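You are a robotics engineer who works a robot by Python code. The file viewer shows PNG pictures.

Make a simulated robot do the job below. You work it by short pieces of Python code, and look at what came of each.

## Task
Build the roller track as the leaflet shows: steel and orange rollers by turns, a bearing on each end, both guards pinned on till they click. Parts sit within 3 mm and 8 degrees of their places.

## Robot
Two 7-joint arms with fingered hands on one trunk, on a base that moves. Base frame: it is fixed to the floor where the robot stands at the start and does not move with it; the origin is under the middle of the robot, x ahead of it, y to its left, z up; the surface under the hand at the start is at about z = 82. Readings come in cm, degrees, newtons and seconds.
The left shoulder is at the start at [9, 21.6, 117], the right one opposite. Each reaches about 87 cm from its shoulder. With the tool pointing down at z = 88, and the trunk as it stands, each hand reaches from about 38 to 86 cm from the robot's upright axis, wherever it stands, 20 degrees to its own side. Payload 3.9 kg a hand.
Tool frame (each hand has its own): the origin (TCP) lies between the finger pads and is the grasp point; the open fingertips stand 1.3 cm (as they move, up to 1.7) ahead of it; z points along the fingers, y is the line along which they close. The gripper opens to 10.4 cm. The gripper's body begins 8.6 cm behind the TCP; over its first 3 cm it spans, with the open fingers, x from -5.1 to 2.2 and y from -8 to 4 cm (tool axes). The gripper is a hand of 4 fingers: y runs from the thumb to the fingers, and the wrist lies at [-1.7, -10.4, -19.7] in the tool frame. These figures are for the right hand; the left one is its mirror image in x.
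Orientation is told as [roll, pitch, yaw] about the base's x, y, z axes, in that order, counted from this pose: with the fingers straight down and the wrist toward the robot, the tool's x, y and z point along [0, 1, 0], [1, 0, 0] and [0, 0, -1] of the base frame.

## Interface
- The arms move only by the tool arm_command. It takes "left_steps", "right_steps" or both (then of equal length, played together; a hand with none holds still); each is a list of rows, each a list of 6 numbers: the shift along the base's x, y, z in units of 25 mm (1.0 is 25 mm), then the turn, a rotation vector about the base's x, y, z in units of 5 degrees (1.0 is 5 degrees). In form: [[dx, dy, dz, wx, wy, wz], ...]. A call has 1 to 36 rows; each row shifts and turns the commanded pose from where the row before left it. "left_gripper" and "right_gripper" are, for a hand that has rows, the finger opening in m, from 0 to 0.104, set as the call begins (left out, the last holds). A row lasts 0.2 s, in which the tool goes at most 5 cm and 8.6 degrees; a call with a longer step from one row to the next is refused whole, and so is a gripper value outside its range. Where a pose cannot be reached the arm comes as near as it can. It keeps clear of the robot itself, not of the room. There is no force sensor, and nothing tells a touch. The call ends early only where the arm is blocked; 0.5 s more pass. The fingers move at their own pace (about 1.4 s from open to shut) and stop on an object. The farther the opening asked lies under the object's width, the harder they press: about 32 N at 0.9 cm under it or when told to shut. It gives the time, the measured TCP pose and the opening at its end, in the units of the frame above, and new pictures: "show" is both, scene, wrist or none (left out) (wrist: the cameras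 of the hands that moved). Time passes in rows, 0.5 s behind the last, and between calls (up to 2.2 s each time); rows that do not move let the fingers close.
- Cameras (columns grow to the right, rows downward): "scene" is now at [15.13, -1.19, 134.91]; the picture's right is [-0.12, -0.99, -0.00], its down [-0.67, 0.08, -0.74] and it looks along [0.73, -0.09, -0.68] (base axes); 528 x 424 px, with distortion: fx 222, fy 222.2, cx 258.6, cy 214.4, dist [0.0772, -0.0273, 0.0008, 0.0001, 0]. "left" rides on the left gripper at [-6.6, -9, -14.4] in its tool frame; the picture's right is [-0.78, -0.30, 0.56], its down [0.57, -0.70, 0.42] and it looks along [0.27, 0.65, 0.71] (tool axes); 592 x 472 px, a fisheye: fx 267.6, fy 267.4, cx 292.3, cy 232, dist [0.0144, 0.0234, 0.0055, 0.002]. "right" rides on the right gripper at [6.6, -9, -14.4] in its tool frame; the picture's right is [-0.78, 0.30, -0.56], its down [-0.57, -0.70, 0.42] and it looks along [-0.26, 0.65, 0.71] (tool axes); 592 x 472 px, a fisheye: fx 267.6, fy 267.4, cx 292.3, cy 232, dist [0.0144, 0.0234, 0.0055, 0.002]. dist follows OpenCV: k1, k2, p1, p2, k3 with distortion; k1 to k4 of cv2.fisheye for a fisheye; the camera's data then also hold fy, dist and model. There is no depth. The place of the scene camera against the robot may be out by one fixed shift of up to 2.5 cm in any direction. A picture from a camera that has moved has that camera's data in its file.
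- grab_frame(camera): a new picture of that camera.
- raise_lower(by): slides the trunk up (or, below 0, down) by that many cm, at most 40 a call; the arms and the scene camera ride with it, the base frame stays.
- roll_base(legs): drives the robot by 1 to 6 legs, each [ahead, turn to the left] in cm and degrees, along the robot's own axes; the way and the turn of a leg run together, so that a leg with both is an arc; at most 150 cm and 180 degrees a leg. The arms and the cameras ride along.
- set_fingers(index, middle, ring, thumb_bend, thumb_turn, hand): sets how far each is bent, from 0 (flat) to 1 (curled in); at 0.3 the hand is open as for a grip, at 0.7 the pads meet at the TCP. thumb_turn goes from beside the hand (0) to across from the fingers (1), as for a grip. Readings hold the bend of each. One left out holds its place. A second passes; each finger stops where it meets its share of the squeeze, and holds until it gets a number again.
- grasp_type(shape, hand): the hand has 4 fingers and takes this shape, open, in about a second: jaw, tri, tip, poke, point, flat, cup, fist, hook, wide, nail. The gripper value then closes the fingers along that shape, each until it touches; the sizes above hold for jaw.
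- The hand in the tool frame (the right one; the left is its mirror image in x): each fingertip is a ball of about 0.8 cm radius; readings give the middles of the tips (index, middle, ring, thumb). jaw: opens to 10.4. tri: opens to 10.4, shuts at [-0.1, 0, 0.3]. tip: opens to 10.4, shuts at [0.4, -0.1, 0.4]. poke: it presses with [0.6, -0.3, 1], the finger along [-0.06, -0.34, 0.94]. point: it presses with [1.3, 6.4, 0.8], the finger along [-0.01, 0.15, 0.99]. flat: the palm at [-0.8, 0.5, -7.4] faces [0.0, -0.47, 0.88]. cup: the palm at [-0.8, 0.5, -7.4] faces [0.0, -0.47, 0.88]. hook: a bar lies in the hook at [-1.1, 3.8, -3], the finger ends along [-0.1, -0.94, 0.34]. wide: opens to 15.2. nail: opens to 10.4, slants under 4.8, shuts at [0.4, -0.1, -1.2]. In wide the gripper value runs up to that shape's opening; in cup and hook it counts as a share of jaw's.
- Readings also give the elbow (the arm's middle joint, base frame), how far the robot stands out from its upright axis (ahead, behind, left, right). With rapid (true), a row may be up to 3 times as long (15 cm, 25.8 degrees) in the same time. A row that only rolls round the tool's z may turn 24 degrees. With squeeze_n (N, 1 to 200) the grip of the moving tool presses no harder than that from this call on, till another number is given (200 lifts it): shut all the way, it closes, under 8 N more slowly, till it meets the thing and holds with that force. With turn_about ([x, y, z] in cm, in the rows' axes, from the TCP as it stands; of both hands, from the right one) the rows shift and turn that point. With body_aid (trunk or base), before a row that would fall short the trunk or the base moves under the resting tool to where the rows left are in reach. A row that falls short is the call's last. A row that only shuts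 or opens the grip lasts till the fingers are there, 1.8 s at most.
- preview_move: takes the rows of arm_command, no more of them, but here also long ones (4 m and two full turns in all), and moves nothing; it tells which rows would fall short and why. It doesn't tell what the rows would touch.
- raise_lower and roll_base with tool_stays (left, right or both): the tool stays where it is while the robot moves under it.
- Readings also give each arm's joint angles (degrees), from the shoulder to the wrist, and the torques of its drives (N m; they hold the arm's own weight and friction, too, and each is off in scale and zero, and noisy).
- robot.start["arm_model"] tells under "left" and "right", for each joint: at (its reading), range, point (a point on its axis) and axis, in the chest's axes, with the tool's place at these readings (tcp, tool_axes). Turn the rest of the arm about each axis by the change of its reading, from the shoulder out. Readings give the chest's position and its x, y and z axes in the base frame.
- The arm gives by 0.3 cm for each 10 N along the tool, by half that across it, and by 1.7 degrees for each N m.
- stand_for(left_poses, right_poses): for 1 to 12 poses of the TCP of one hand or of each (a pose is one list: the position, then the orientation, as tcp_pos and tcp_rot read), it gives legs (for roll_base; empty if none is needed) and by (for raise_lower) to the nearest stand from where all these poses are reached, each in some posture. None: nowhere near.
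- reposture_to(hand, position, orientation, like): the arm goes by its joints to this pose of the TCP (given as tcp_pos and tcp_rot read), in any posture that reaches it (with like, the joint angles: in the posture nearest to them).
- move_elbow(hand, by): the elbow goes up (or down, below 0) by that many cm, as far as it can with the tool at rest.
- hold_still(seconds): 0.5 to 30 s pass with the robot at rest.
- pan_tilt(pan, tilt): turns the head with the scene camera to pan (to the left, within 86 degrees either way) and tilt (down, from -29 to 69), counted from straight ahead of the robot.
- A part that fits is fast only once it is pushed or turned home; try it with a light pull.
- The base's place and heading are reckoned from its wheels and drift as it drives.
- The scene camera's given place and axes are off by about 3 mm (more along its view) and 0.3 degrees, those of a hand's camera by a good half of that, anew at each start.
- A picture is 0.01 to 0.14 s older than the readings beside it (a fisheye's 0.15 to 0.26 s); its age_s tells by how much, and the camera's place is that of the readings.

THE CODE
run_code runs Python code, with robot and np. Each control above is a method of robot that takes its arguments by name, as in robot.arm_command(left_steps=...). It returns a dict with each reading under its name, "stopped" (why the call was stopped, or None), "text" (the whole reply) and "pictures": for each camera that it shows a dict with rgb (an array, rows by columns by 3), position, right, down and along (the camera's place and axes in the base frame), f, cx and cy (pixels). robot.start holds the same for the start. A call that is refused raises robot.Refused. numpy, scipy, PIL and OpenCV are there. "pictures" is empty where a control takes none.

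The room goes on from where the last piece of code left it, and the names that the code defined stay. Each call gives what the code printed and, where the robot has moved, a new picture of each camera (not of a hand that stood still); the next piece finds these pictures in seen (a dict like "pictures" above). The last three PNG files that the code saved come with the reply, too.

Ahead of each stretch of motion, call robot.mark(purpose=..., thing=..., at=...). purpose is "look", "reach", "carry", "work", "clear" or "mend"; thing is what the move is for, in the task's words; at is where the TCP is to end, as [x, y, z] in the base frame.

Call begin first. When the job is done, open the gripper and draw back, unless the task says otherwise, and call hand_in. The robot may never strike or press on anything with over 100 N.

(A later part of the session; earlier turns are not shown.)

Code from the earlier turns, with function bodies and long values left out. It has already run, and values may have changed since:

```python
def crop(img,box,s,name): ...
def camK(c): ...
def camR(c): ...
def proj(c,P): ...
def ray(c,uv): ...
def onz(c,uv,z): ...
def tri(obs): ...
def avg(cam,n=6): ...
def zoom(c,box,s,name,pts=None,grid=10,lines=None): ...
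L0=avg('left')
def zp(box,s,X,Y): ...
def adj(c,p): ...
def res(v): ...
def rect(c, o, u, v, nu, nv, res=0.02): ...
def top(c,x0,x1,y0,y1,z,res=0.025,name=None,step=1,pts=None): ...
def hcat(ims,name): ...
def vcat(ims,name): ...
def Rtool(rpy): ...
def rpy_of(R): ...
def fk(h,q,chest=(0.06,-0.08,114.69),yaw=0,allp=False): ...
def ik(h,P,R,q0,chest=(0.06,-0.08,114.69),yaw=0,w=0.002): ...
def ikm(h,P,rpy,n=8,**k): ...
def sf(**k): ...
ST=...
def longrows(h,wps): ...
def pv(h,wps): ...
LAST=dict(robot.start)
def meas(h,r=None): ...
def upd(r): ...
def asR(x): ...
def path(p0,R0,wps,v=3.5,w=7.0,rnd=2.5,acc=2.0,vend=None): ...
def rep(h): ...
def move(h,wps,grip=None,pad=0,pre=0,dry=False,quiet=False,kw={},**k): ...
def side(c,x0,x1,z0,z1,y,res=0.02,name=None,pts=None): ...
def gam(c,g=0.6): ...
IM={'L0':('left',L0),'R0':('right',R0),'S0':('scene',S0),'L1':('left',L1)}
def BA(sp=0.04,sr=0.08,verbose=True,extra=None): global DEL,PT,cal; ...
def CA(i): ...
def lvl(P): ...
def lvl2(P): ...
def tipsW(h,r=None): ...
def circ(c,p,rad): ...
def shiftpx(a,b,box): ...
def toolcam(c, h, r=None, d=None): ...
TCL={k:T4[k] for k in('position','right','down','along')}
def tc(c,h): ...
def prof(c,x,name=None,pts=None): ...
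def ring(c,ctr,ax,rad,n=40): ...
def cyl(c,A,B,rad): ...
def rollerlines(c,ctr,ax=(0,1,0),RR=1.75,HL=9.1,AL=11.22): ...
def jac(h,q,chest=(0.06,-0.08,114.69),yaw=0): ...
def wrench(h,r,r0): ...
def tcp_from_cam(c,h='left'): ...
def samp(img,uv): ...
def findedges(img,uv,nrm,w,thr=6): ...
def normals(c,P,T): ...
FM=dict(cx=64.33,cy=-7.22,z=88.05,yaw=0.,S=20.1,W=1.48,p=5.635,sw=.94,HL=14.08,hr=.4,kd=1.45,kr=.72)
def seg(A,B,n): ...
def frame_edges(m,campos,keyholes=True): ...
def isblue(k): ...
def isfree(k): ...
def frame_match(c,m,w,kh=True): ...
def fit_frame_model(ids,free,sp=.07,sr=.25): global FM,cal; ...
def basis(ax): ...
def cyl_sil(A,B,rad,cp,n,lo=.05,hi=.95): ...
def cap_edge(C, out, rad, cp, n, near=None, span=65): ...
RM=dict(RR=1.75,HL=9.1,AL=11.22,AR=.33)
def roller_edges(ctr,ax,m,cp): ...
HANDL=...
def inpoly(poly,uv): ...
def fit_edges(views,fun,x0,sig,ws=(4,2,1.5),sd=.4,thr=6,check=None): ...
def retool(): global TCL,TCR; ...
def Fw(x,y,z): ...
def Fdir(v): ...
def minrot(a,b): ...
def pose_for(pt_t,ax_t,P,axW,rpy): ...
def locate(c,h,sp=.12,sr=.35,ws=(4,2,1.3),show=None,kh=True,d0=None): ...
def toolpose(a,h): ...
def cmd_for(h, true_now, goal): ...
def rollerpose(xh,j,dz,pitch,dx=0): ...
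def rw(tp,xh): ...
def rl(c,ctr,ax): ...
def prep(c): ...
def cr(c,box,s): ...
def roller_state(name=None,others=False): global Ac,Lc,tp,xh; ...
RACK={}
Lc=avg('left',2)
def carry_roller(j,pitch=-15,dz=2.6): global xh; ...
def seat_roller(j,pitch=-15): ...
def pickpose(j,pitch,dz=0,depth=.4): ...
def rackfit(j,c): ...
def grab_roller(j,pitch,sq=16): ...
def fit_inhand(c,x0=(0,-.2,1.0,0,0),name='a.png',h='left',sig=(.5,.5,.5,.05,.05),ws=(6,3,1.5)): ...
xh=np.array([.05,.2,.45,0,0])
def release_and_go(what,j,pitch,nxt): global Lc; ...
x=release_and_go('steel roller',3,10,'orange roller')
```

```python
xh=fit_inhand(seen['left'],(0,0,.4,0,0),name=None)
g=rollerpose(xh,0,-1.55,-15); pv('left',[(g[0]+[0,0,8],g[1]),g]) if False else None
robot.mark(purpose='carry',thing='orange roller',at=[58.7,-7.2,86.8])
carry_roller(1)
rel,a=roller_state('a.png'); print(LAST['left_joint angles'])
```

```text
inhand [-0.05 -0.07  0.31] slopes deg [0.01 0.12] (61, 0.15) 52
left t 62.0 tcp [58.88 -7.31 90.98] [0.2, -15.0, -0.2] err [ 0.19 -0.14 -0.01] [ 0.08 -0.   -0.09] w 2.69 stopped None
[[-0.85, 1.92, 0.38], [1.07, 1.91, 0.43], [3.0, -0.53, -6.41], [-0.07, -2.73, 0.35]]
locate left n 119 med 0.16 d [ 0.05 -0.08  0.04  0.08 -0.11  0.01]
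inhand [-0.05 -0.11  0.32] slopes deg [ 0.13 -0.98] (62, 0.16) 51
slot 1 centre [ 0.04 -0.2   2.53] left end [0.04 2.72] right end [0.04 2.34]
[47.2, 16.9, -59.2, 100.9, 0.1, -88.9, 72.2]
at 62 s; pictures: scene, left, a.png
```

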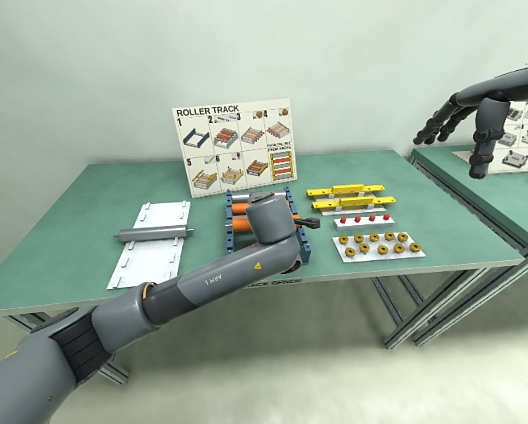

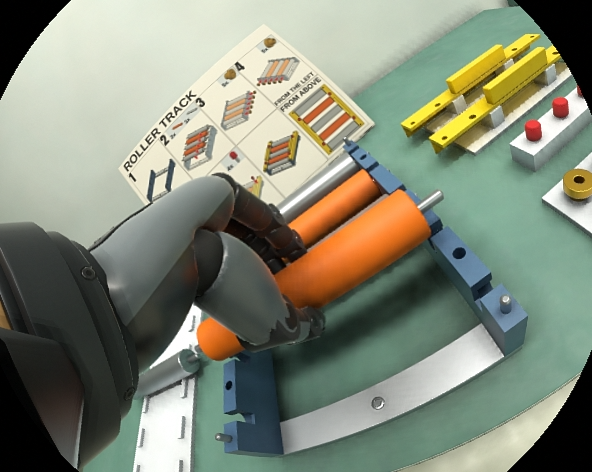

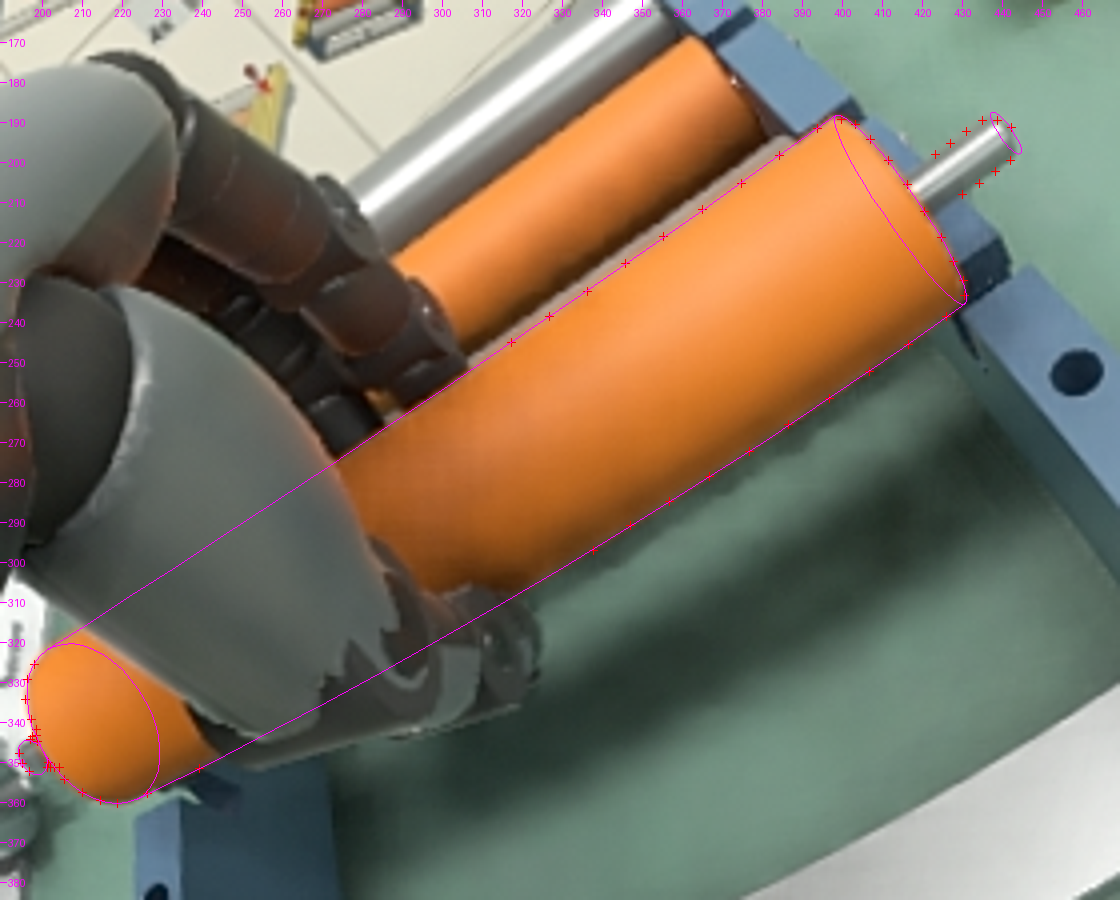

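```python
IM['L7']=('left',Lc); DEL['L7']=np.zeros(6)
rel,a=seat_roller(1)
IM['L8']=('left',Lc); DEL['L8']=np.zeros(6)
```

```text
left t 63.9 tcp [58.6  -7.01 86.95] [-1.0, -15.4, 0.0] err [-0.05 -0.04  0.04] [ 0.01 -0.29 -0.21] w 2.72 stopped None
locate left n 125 med 0.12 d [ 0.01 -0.08  0.01  0.01 -0.03  0.06]
inhand [ 0.   -0.15  0.28] slopes deg [ 0.44 -0.38] (50, 0.14) 39
slot 1 centre [-0.02  0.04 -1.3 ] left end [ 0.06 -1.37] right end [-0.11 -1.23]
at 64 s; pictures: scene, left, a.png
```

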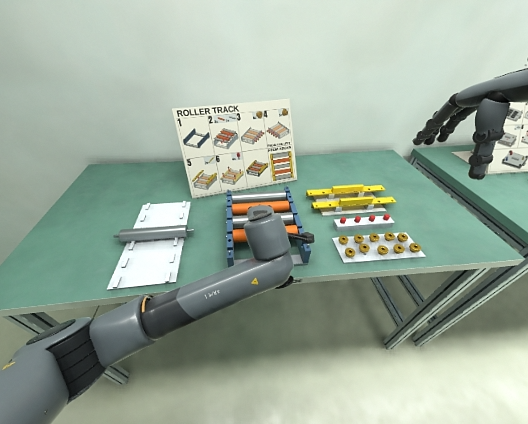

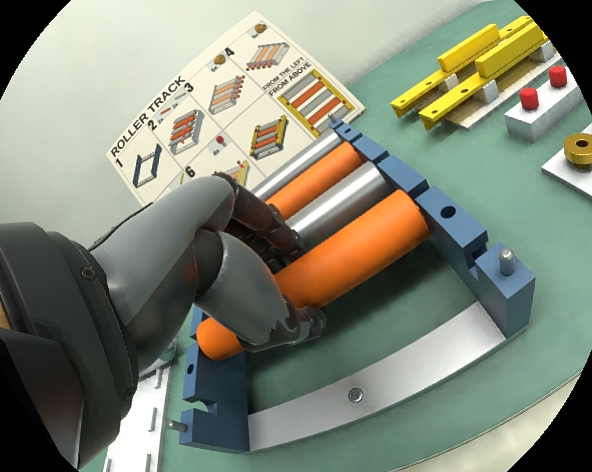

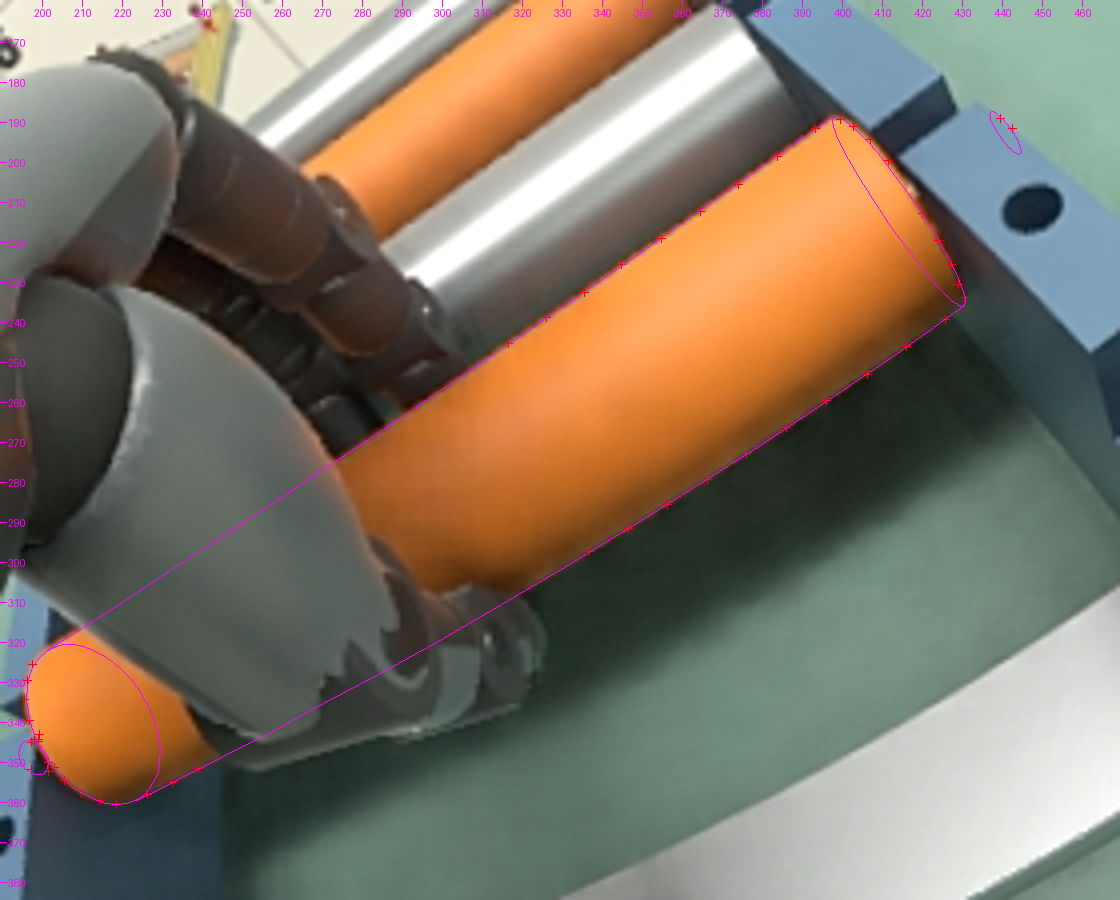

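```python
x=release_and_go('orange roller',2,-8,'steel roller')
ok=False
if np.linalg.norm(x[:2]-RACK[2][:2])<.25: ok=grab_roller(2,-8)
if ok:
    xh=fit_inhand(avg('left',2),(0,0,.4,0,0),name=None)
    g=rollerpose(xh,0,-1.55,-15); pv('left',[(ST['left'][0]+[0,0,10],ST['left'][1]),(g[0]+[0,0,8],g[1]),g])
```

```text
left t 69.5 tcp [64.87 24.79 89.04] [-0.1, -8.0, -0.1] err [ 0.04 -0.09  0.11] [-0.1   0.   -0.11] w 4.48 stopped None
[[-1.07, 3.01, 0.35], [1.1, 3.05, 0.42], [2.98, -0.63, -5.39], [0.04, -3.14, 0.29]]
locate left n 56 med 0.11 d [-0.02 -0.02 -0.04  0.09 -0.04  0.03]
rack 2 [6.4866e+01 2.4893e+01 8.4041e+01 3.0000e-03] was [64.84 24.88 84.03] (65, 0.14)
left t 70.9 tcp [64.79 24.76 84.68] [-0.1, -8.0, -0.2] err [ 0.03 -0.07  0.3 ] [-0.1   0.   -0.21] w 4.48 stopped None
left t 72.2 tcp [64.8  24.78 84.65] [-0.1, -8.0, -0.1] err [ 0.04 -0.05  0.27] [-0.1   0.   -0.11] w 3.16 stopped None
[[-0.88, 2.08, 0.4], [1.06, 2.15, 0.38], [2.98, -0.63, -5.39], [0.02, -2.67, 0.3]]
inhand [ 0.06 -0.11  0.42] slopes deg [0.13 0.33] (59, 0.12) 49
left (array([53.07339794, -7.27320897, 86.96156062]), array([[-2.00848033e-03,  9.65922928e-01,  2.58822069e-01],
       [ 9.99985739e-01,  6.59233984e-04,  5.29971217e-03],
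       [ 4.94848919e-03,  2.58829022e-01, -9.65910477e-01]])) -> every row is in reach
left fingertips at the last pose, as now bent (base frame): [[55.2, -8.2, 87.1], [55.2, -6.2, 87.1], [51.0, -4.3, 92.0], [50.6, -7.3, 86.0]]
at 72 s; pictures: scene, left
```

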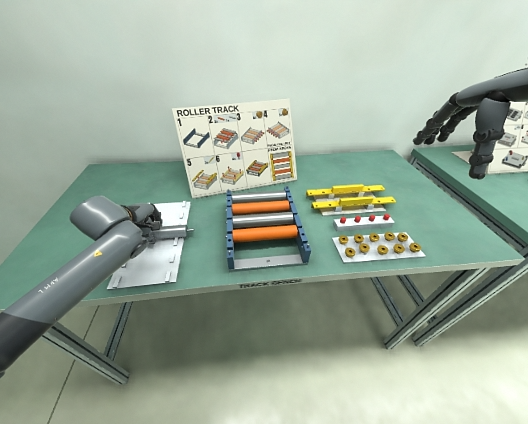

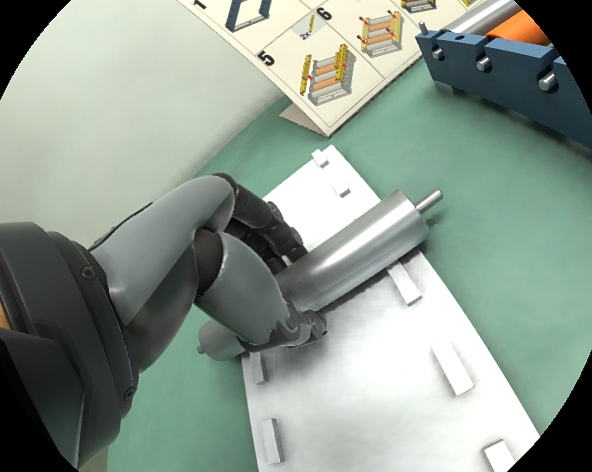

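```python
robot.mark(purpose='carry',thing='steel roller',at=[53.1,-7.2,86.9])
carry_roller(0)
xh=xh+[0,.03,0,0,0]
rel,a=roller_state('a.png'); print(LAST['left_joint angles'])
```

```text
left t 76.3 tcp [53.15 -7.33 91.17] [0.1, -14.9, 0.0] err [ 0.08 -0.06  0.06] [-0.19  0.1  -0.09] w 2.82 stopped None
[[-0.92, 2.0, 0.41], [1.13, 2.0, 0.43], [3.02, -0.49, -6.54], [0.02, -2.67, 0.3]]
locate left n 80 med 0.11 d [-0.02 -0.05  0.05  0.06  0.07 -0.06]
inhand [-0.01 -0.09  0.38] slopes deg [-0.2  -1.75] (56, 0.18) 45
slot 0 centre [ 0.1  -0.11  2.56] left end [-0.06  2.91] right end [0.26 2.22]
[44.4, 18.3, -63.4, 110.4, -2.6, -96.3, 75.8]
at 76 s; pictures: scene, left, a.png
```

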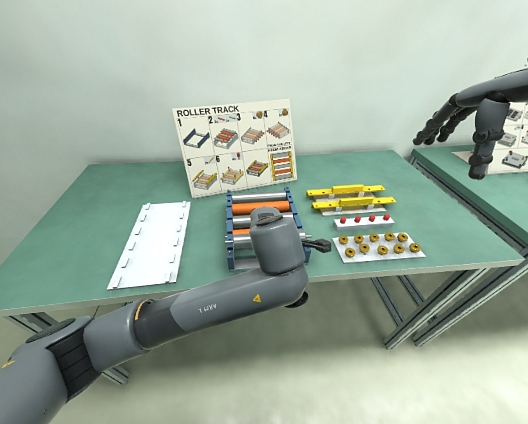

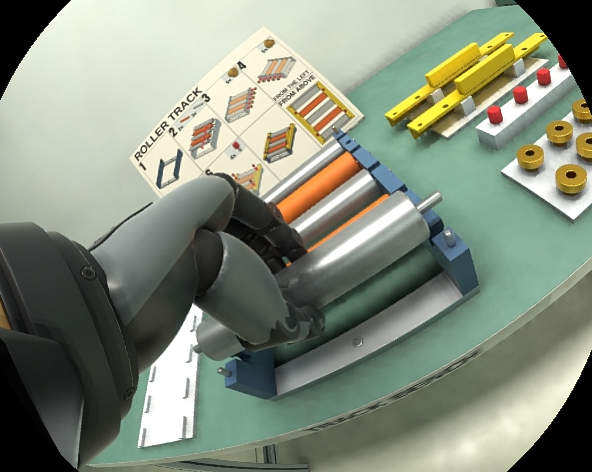

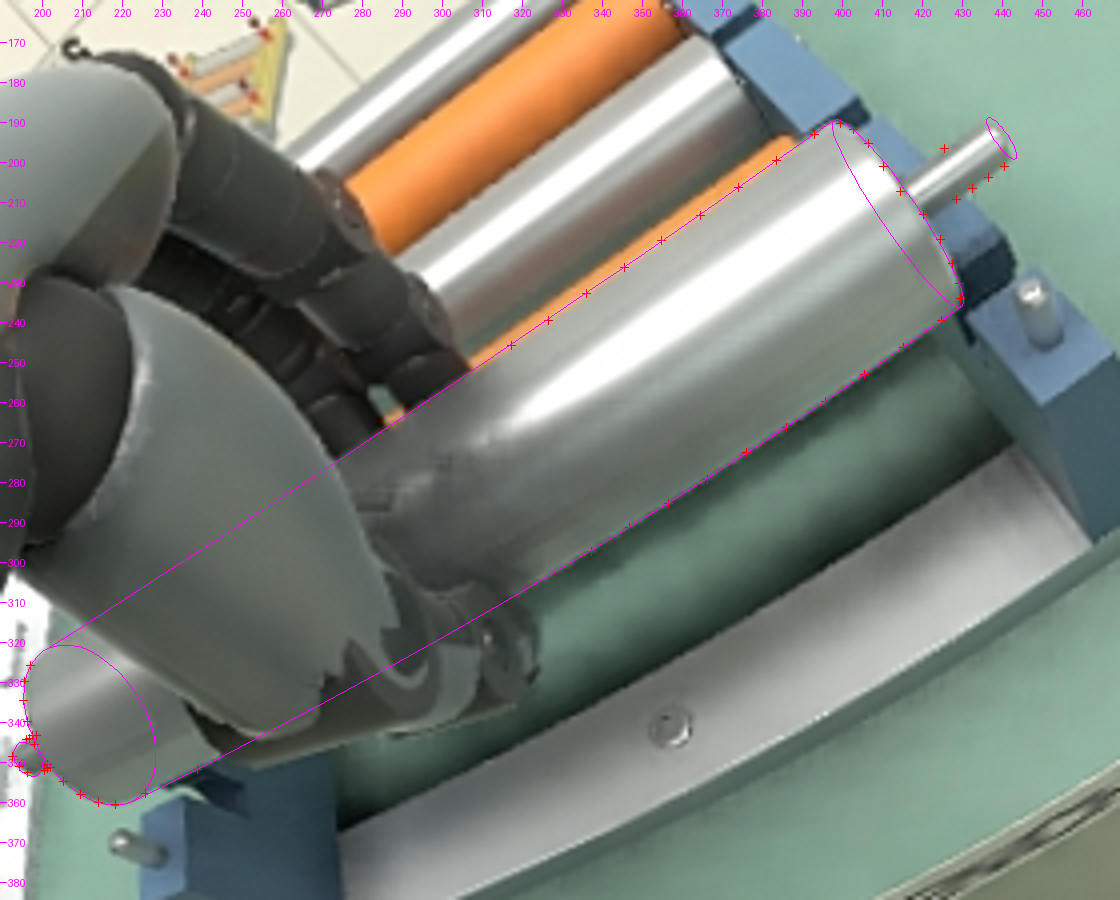

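```python
IM['L9']=('left',avg('left',5)); DEL['L9']=np.zeros(6)
rel,a=seat_roller(0)
IM['L10']=('left',avg('left',5)); DEL['L10']=np.zeros(6)
zoom(IM['L9'][1],(470,70,592,230),7,'b.png'); zoom(IM['L10'][1],(470,50,592,210),7,'c.png')
```

```text
left t 78.2 tcp [53.24 -7.28 86.96] [-1.7, -15.5, -0.3] err [ 0.27 -0.13 -0.04] [ 0.04 -0.21  0.06] w 2.81 stopped None
locate left n 110 med 0.13 d [ 0.08 -0.03 -0.15  0.2  -0.13 -0.01]
inhand [ 0.06 -0.11  0.33] slopes deg [ 0.28 -0.97] (57, 0.18) 44
slot 0 centre [-0.04 -0.02 -1.48] left end [ 0.07 -1.6 ] right end [-0.15 -1.35]
at 78 s; pictures: scene, left, a.png, b.png, c.png
```

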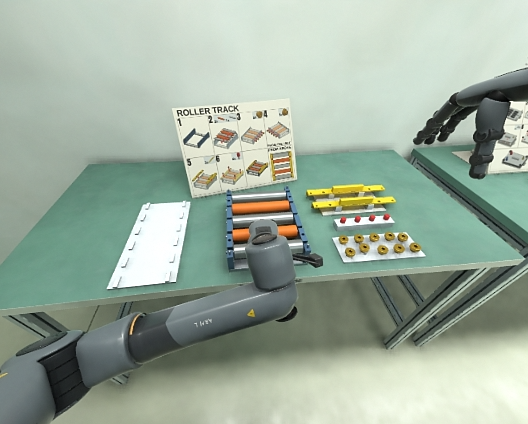

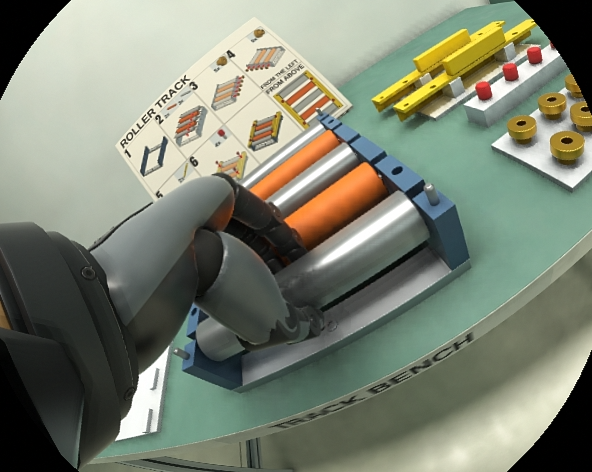

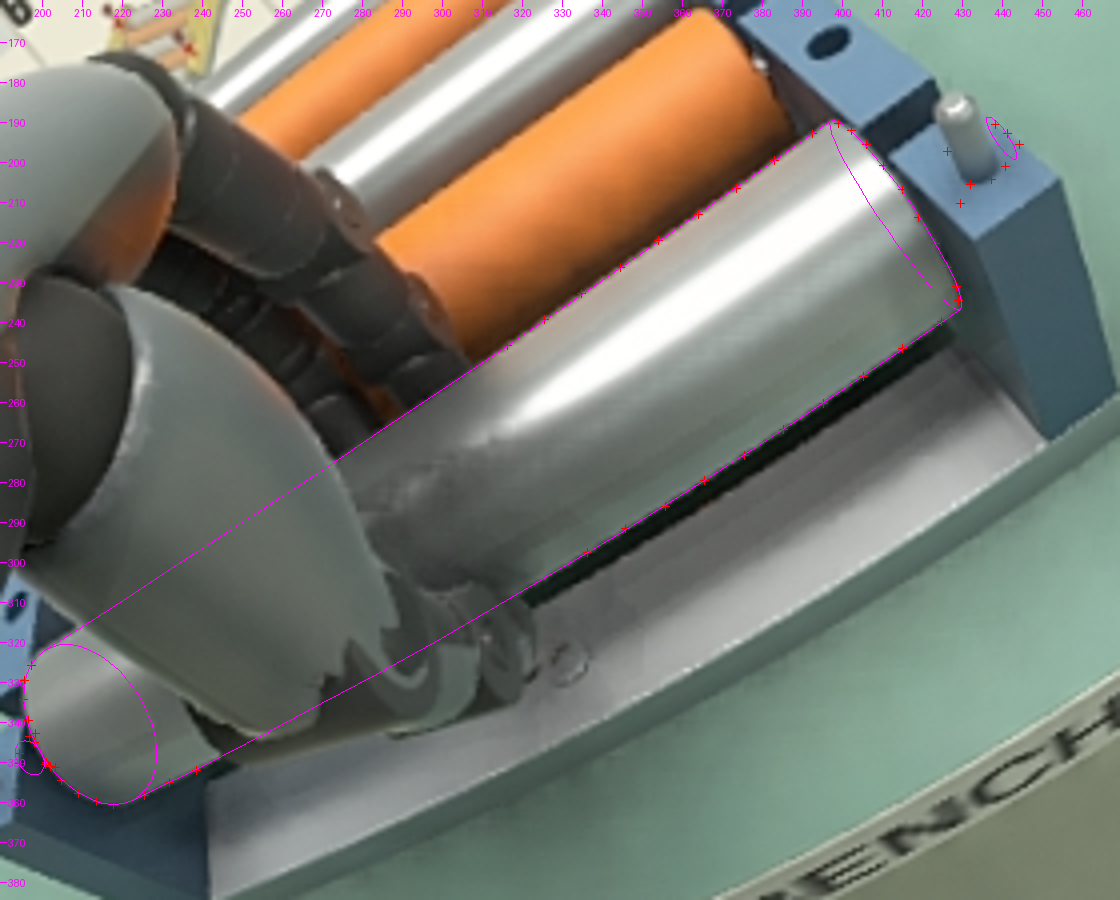

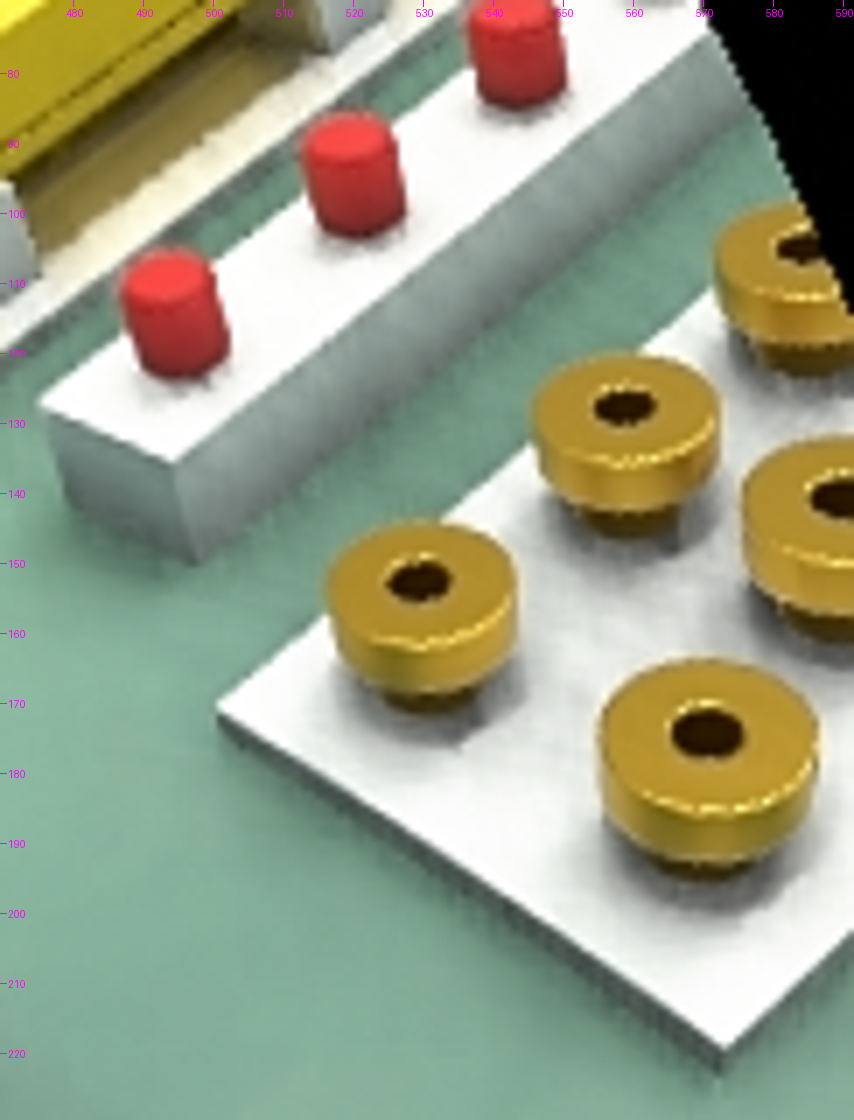

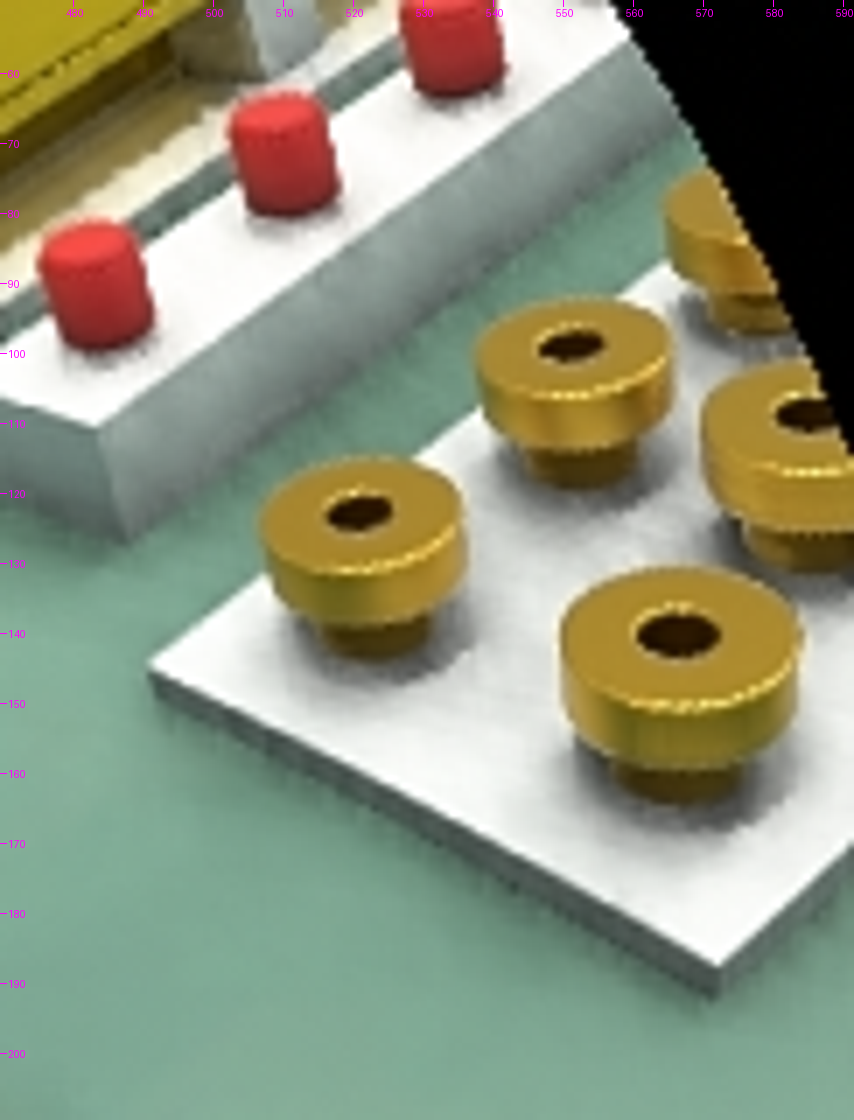

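```python
fit_frame_model(['L0','L2','L5','R0','S0','L7','L8','L9','L10'],list(FM))
def arc(C,out,rad,cp,n,near,span=70): return cap_edge(C,out,rad,cp,n,near=near,span=span)
BM=dict(FR=1.4,FT=.9,SR=.75,SL=1.0,BR=.43)
def bearing_edges(C,a,m,cp,sleeve=True):
    # C centre of the flange's outer face, a unit vector towards the sleeve
    a=basis(a); B=C+m['FT']*a; E=B+m['SL']*a
    L=[arc(C,-a,m['FR'],cp,14,False,85),arc(B,a,m['FR'],cp,14,True,80),cyl_sil(C,B,m['FR'],cp,2,.3,.7),arc(C,-a,m['BR'],cp,5,False,70),arc(C,-a,m['BR'],cp,5,True,70)]
    if sleeve: L+=[arc(E,a,m['SR'],cp,7,True,60),cyl_sil(B,E,m['SR'],cp,2,.75,.92)]
    return np.vstack([l[0] for l in L]),np.vstack([l[1] for l in L])
def isgold(k): return (k[:,0]>1.5*k[:,2]+5)&(k[:,1]>1.15*k[:,2])&(k[:,0]>k[:,1]*.95)
goldchk=lambda a,b:isgold(a)|isgold(b)
cs=[CA('L9'),CA('L10'),CA('L0')]
def f(x,cp):
    m=dict(FR=x[5],FT=x[6],SR=x[7],SL=x[8],BR=x[9]); sl=cp[2]<110
    A=bearing_edges(np.r_[x[0:2],x[4]],(0,0,-1),m,cp,sl);B=bearing_edges(np.r_[x[2:4],x[4]],(0,0,-1),m,cp,sl)
    return np.vstack([A[0],B[0]]),np.vstack([A[1],B[1]])
x,sg,q,M=fit_edges([(c,None) for c in cs],f,[56.5,-30.15,51.87,-30.13,84.05,1.4,.9,.75,1.0,.43],[.3]*5+[.2]*5,ws=(3,2,1.3),check=goldchk)
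print(np.round(x,3),np.round(sg,3),q)
BM.update(FR=x[5],FT=x[6],SR=x[7],SL=x[8],BR=x[9])
zoom(cs[0],(505,130,592,210),11,'a.png',pts=proj(cs[0],f(x,cs[0]['position'])[0]))
zoom(cs[1],(500,100,592,180),11,'b.png',pts=proj(cs[1],f(x,cs[1]['position'])[0]))
```

```text
{'cx': 64.282, 'cy': -7.261, 'z': 88.116, 'yaw': -0.182, 'S': 19.927, 'W': 1.497, 'p': 5.623, 'sw': 0.91, 'HL': 14.048, 'hr': 0.397, 'kd': 1.596, 'kr': 0.795}
{'left': array([-0.1 ,  0.07, -0.03, -0.08,  0.07, -0.08]), 'right': array([ 0.1 ,  0.08,  0.12, -0.  , -0.04,  0.  ]), 'scene': array([-0.97,  0.5 ,  1.46,  0.1 , -0.05,  0.23])}
L0 209 0.13 [ 0.06  0.02  0.08 -0.06  0.03 -0.03]
L2 127 0.11 [-0.03 -0.01 -0.01 -0.07 -0.02  0.13]
L5 127 0.13 [-0.02  0.11 -0.03  0.03  0.14 -0.09]
R0 222 0.17 [-0.01 -0.    0.02 -0.01 -0.04  0.02]
S0 209 0.18 [-0.03 -0.01 -0.01  0.06 -0.08  0.  ]
L7 116 0.15 [ 0.03 -0.04  0.02  0.02 -0.1  -0.02]
L8 125 0.1 [-0.01 -0.04 -0.01 -0.05 -0.01  0.03]
L9 80 0.12 [-0.04 -0.01  0.04  0.    0.11 -0.1 ]
L10 111 0.13 [ 0.06  0.01 -0.15  0.14 -0.11 -0.05]
[ 56.456 -30.099  51.845 -30.084  84.115   1.291   0.794   0.779   0.93
   0.416] [0.017 0.019 0.014 0.019 0.019 0.006 0.015 0.021 0.027 0.007] (255, 0.19)
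at 78 s; pictures: a.png, b.png
```

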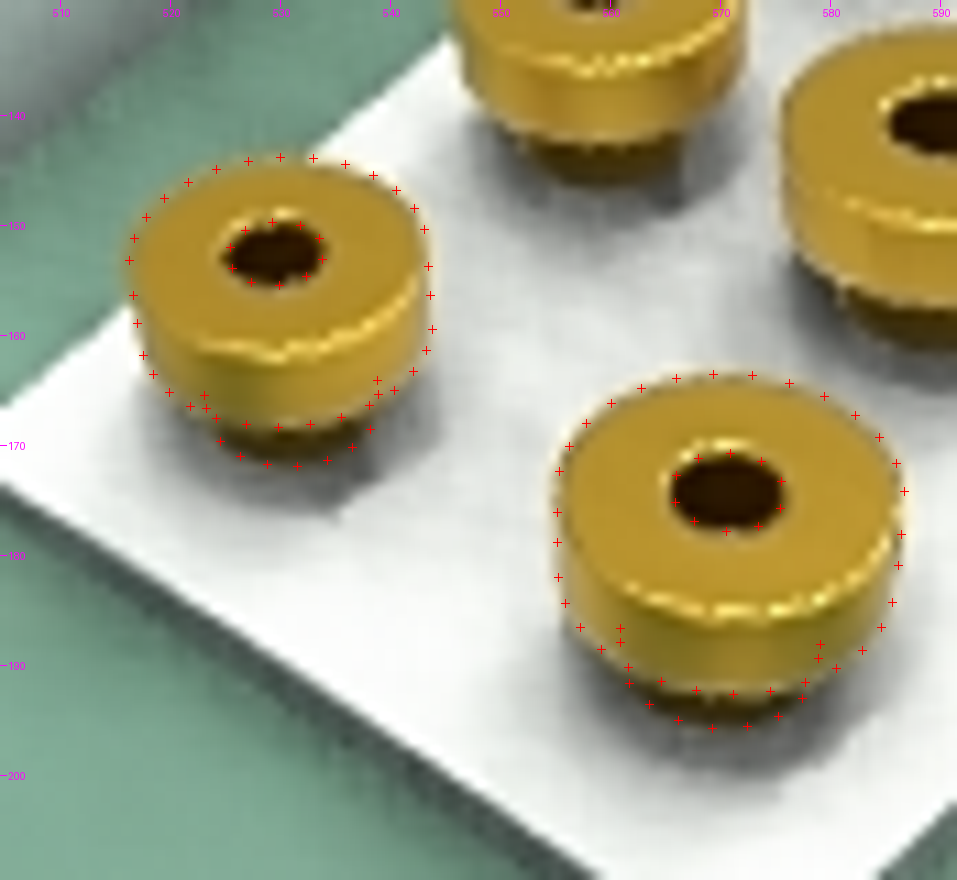

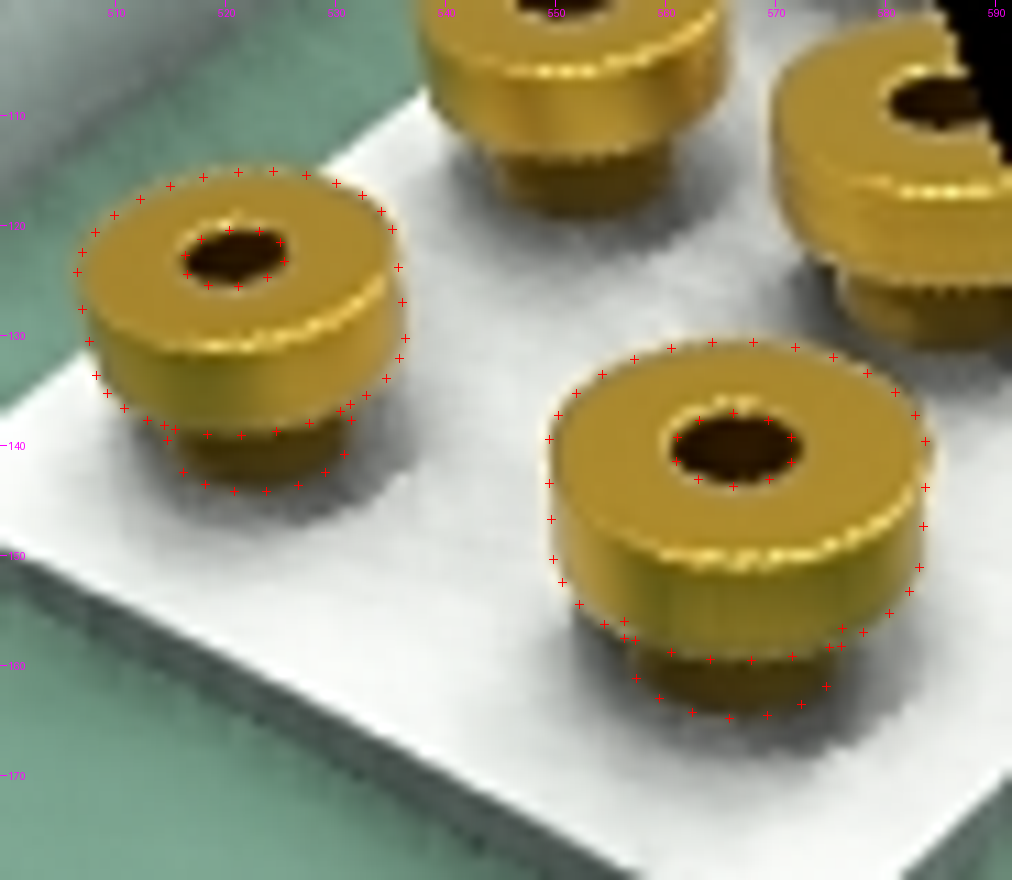

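```python
BM.update(FR=1.3,FT=.8,SR=.77,SL=.97,BR=.42); ZB=84.11
bs=((298,175),9); B0=onz(CA('S0'),[zp(*bs,*p) for p in[(411,574),(552,563),(691,553),(829,541),(948,549),(472,687),(601,648),(766,664),(913,654),(1058,641)]],ZB)
BEAR={}
for i,b in enumerate(B0):
    f=lambda x,cp: bearing_edges(np.r_[x,ZB],(0,0,-1),BM,cp,False)
    x,sg,q,M=fit_edges([(CA(k),None) for k in('R0','S0')],f,b[:2],[.3,.3],ws=(2,1.3),check=goldchk,thr=4)
    BEAR[i]=np.r_[x,ZB]; print(i,np.round(b,2),np.round(x,2),q)
def camat(h,P,rpy):
    T=TCL if h=='left' else TCR; R=asR(rpy); o={k:L0[k] for k in('f','fy','cx','cy','dist','model')}
    o['position']=np.array(P)+R@T['position']
    for k in('right','down','along'): o[k]=R@T[k]
    return o
seats=np.array([Fw((j-2)*FM['p'],-11.7,-1.6) for j in range(5)])
for P,rpy in [((64,-4,95),(0,0,0)),((62,-6,95),(0,10,-20)),((62,-6,95),(-15,10,-20)),((62,-7,96),(-15,15,-10)),((62,-8,96),(-20,15,-20)),((64,-6,96),(-10,20,0))]:
    c=camat('left',P,rpy); q,e=ik('left',np.array(P,float),Rtool(rpy),np.array(LAST['left_joint angles']))
    print(P,rpy,np.round(c['position'],1),np.round(proj(c,seats)).tolist(),np.round(q),round(e,2),np.round(fk('left',q,allp=True)[2][5]))
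```

```text
0 [ 56.37 -30.06  84.11] [ 56.42 -30.1 ] (83, 0.23)
1 [ 56.36 -34.74  84.11] [ 56.42 -34.71] (84, 0.25)
2 [ 56.32 -39.35  84.11] [ 56.41 -39.33] (82, 0.25)
3 [ 56.37 -43.98  84.11] [ 56.4  -43.97] (80, 0.28)
4 [ 55.66 -47.51  84.11] [ 55.69 -47.45] (78, 0.25)
5 [ 51.77 -30.08  84.11] [ 51.8  -30.07] (84, 0.2)
6 [ 52.84 -34.66  84.11] [ 52.95 -34.66] (83, 0.23)
7 [ 51.74 -39.32  84.11] [ 51.8  -39.32] (83, 0.23)
8 [ 51.68 -43.93  84.11] [ 51.77 -43.95] (81, 0.27)
9 [ 51.73 -48.56  84.11] [ 51.72 -48.57] (65, 0.26)
(64, -4, 95) (0, 0, 0) [ 55.1 -10.5 109.4] [[566.0, 320.0], [521.0, 263.0], [480.0, 215.0], [442.0, 177.0], [411.0, 149.0]] [ 58.  17. -47.  90.  23. -92.  61.] 0.0 [ 54.  -2. 115.]
(62, -6, 95) (0, 10, -20) [ 53.9 -10.  110.8] [[501.0, 238.0], [449.0, 206.0], [401.0, 178.0], [359.0, 157.0], [324.0, 140.0]] [ 61.  16. -44.  86.  39. -92.  41.] 0.0 [ 56.  -2. 116.]
(62, -6, 95) (-15, 10, -20) [ 55.4  -6.3 111.9] [[476.0, 270.0], [432.0, 236.0], [391.0, 205.0], [353.0, 179.0], [320.0, 157.0]] [ 55.  17. -36.  88.  45. -87.  42.] 0.0 [ 58.   3. 115.]
(62, -7, 96) (-15, 15, -10) [ 57.   -8.7 113.4] [[466.0, 300.0], [432.0, 257.0], [397.0, 218.0], [365.0, 183.0], [336.0, 154.0]] [ 58.  13. -36.  84.  42. -93.  52.] 0.0 [ 58.   1. 117.]
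(62, -8, 96) (-20, 15, -20) [ 57.3  -7.6 113.6] [[447.0, 291.0], [409.0, 255.0], [371.0, 221.0], [335.0, 191.0], [304.0, 165.0]] [ 58.  12. -33.  81.  48. -89.  43.] 0.0 [ 60.   2. 116.]
(64, -6, 96) (-10, 20, 0) [ 60.9  -9.9 113.5] [[486.0, 323.0], [460.0, 274.0], [431.0, 226.0], [402.0, 183.0], [374.0, 145.0]] [ 64.  10. -36.  73.  41. -97.  57.] 0.0 [ 61.  -1. 117.]
at 78 s; pictures: none, as the robot has not moved
```

```python
p,R=ST['left']
robot.mark(purpose='clear',thing='steel roller',at=[62,-6,95])
move('left',[(p+[-.11,0,0],R)],grip=4.4,pre=1,pad=1,quiet=True)
p,R=ST['left']
r=move('left',[(p+[0,0,6.5],R,2),((62,-6,95),(0,10,-20))],pad=1)
robot.mark(purpose='reach',thing='bearing',at=[51.7,-48.6,84.2])
r=upd(robot.grasp_type(shape='tip',hand='right')); print(r['right_fingertips'],r['right_bend'],r['right_gripper_width'])
LP=avg('left',6); ALP=locate(LP,'left',show='a.png'); IM['LP']=('left',LP); DEL['LP']=np.zeros(6)
```

```text
left t 83.3 tcp [62.   -5.99 94.76] [-0.1, 9.9, -20.1] err [ 0.    0.01 -0.24] [-0.13 -0.06 -0.08] w 4.49 stopped None
[[1.19, 5.84, 0.29], [-1.05, -0.37, -4.36], [-3.06, -0.64, -4.79], [0.02, -6.09, 0.1]] [0.32, 0.92, 0.92, 0.3, 0.98] 9.83
locate left n 145 med 0.11 d [-0.05  0.02 -0.   -0.11 -0.18  0.1 ]
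at 84 s; pictures: scene, right, left, a.png
```

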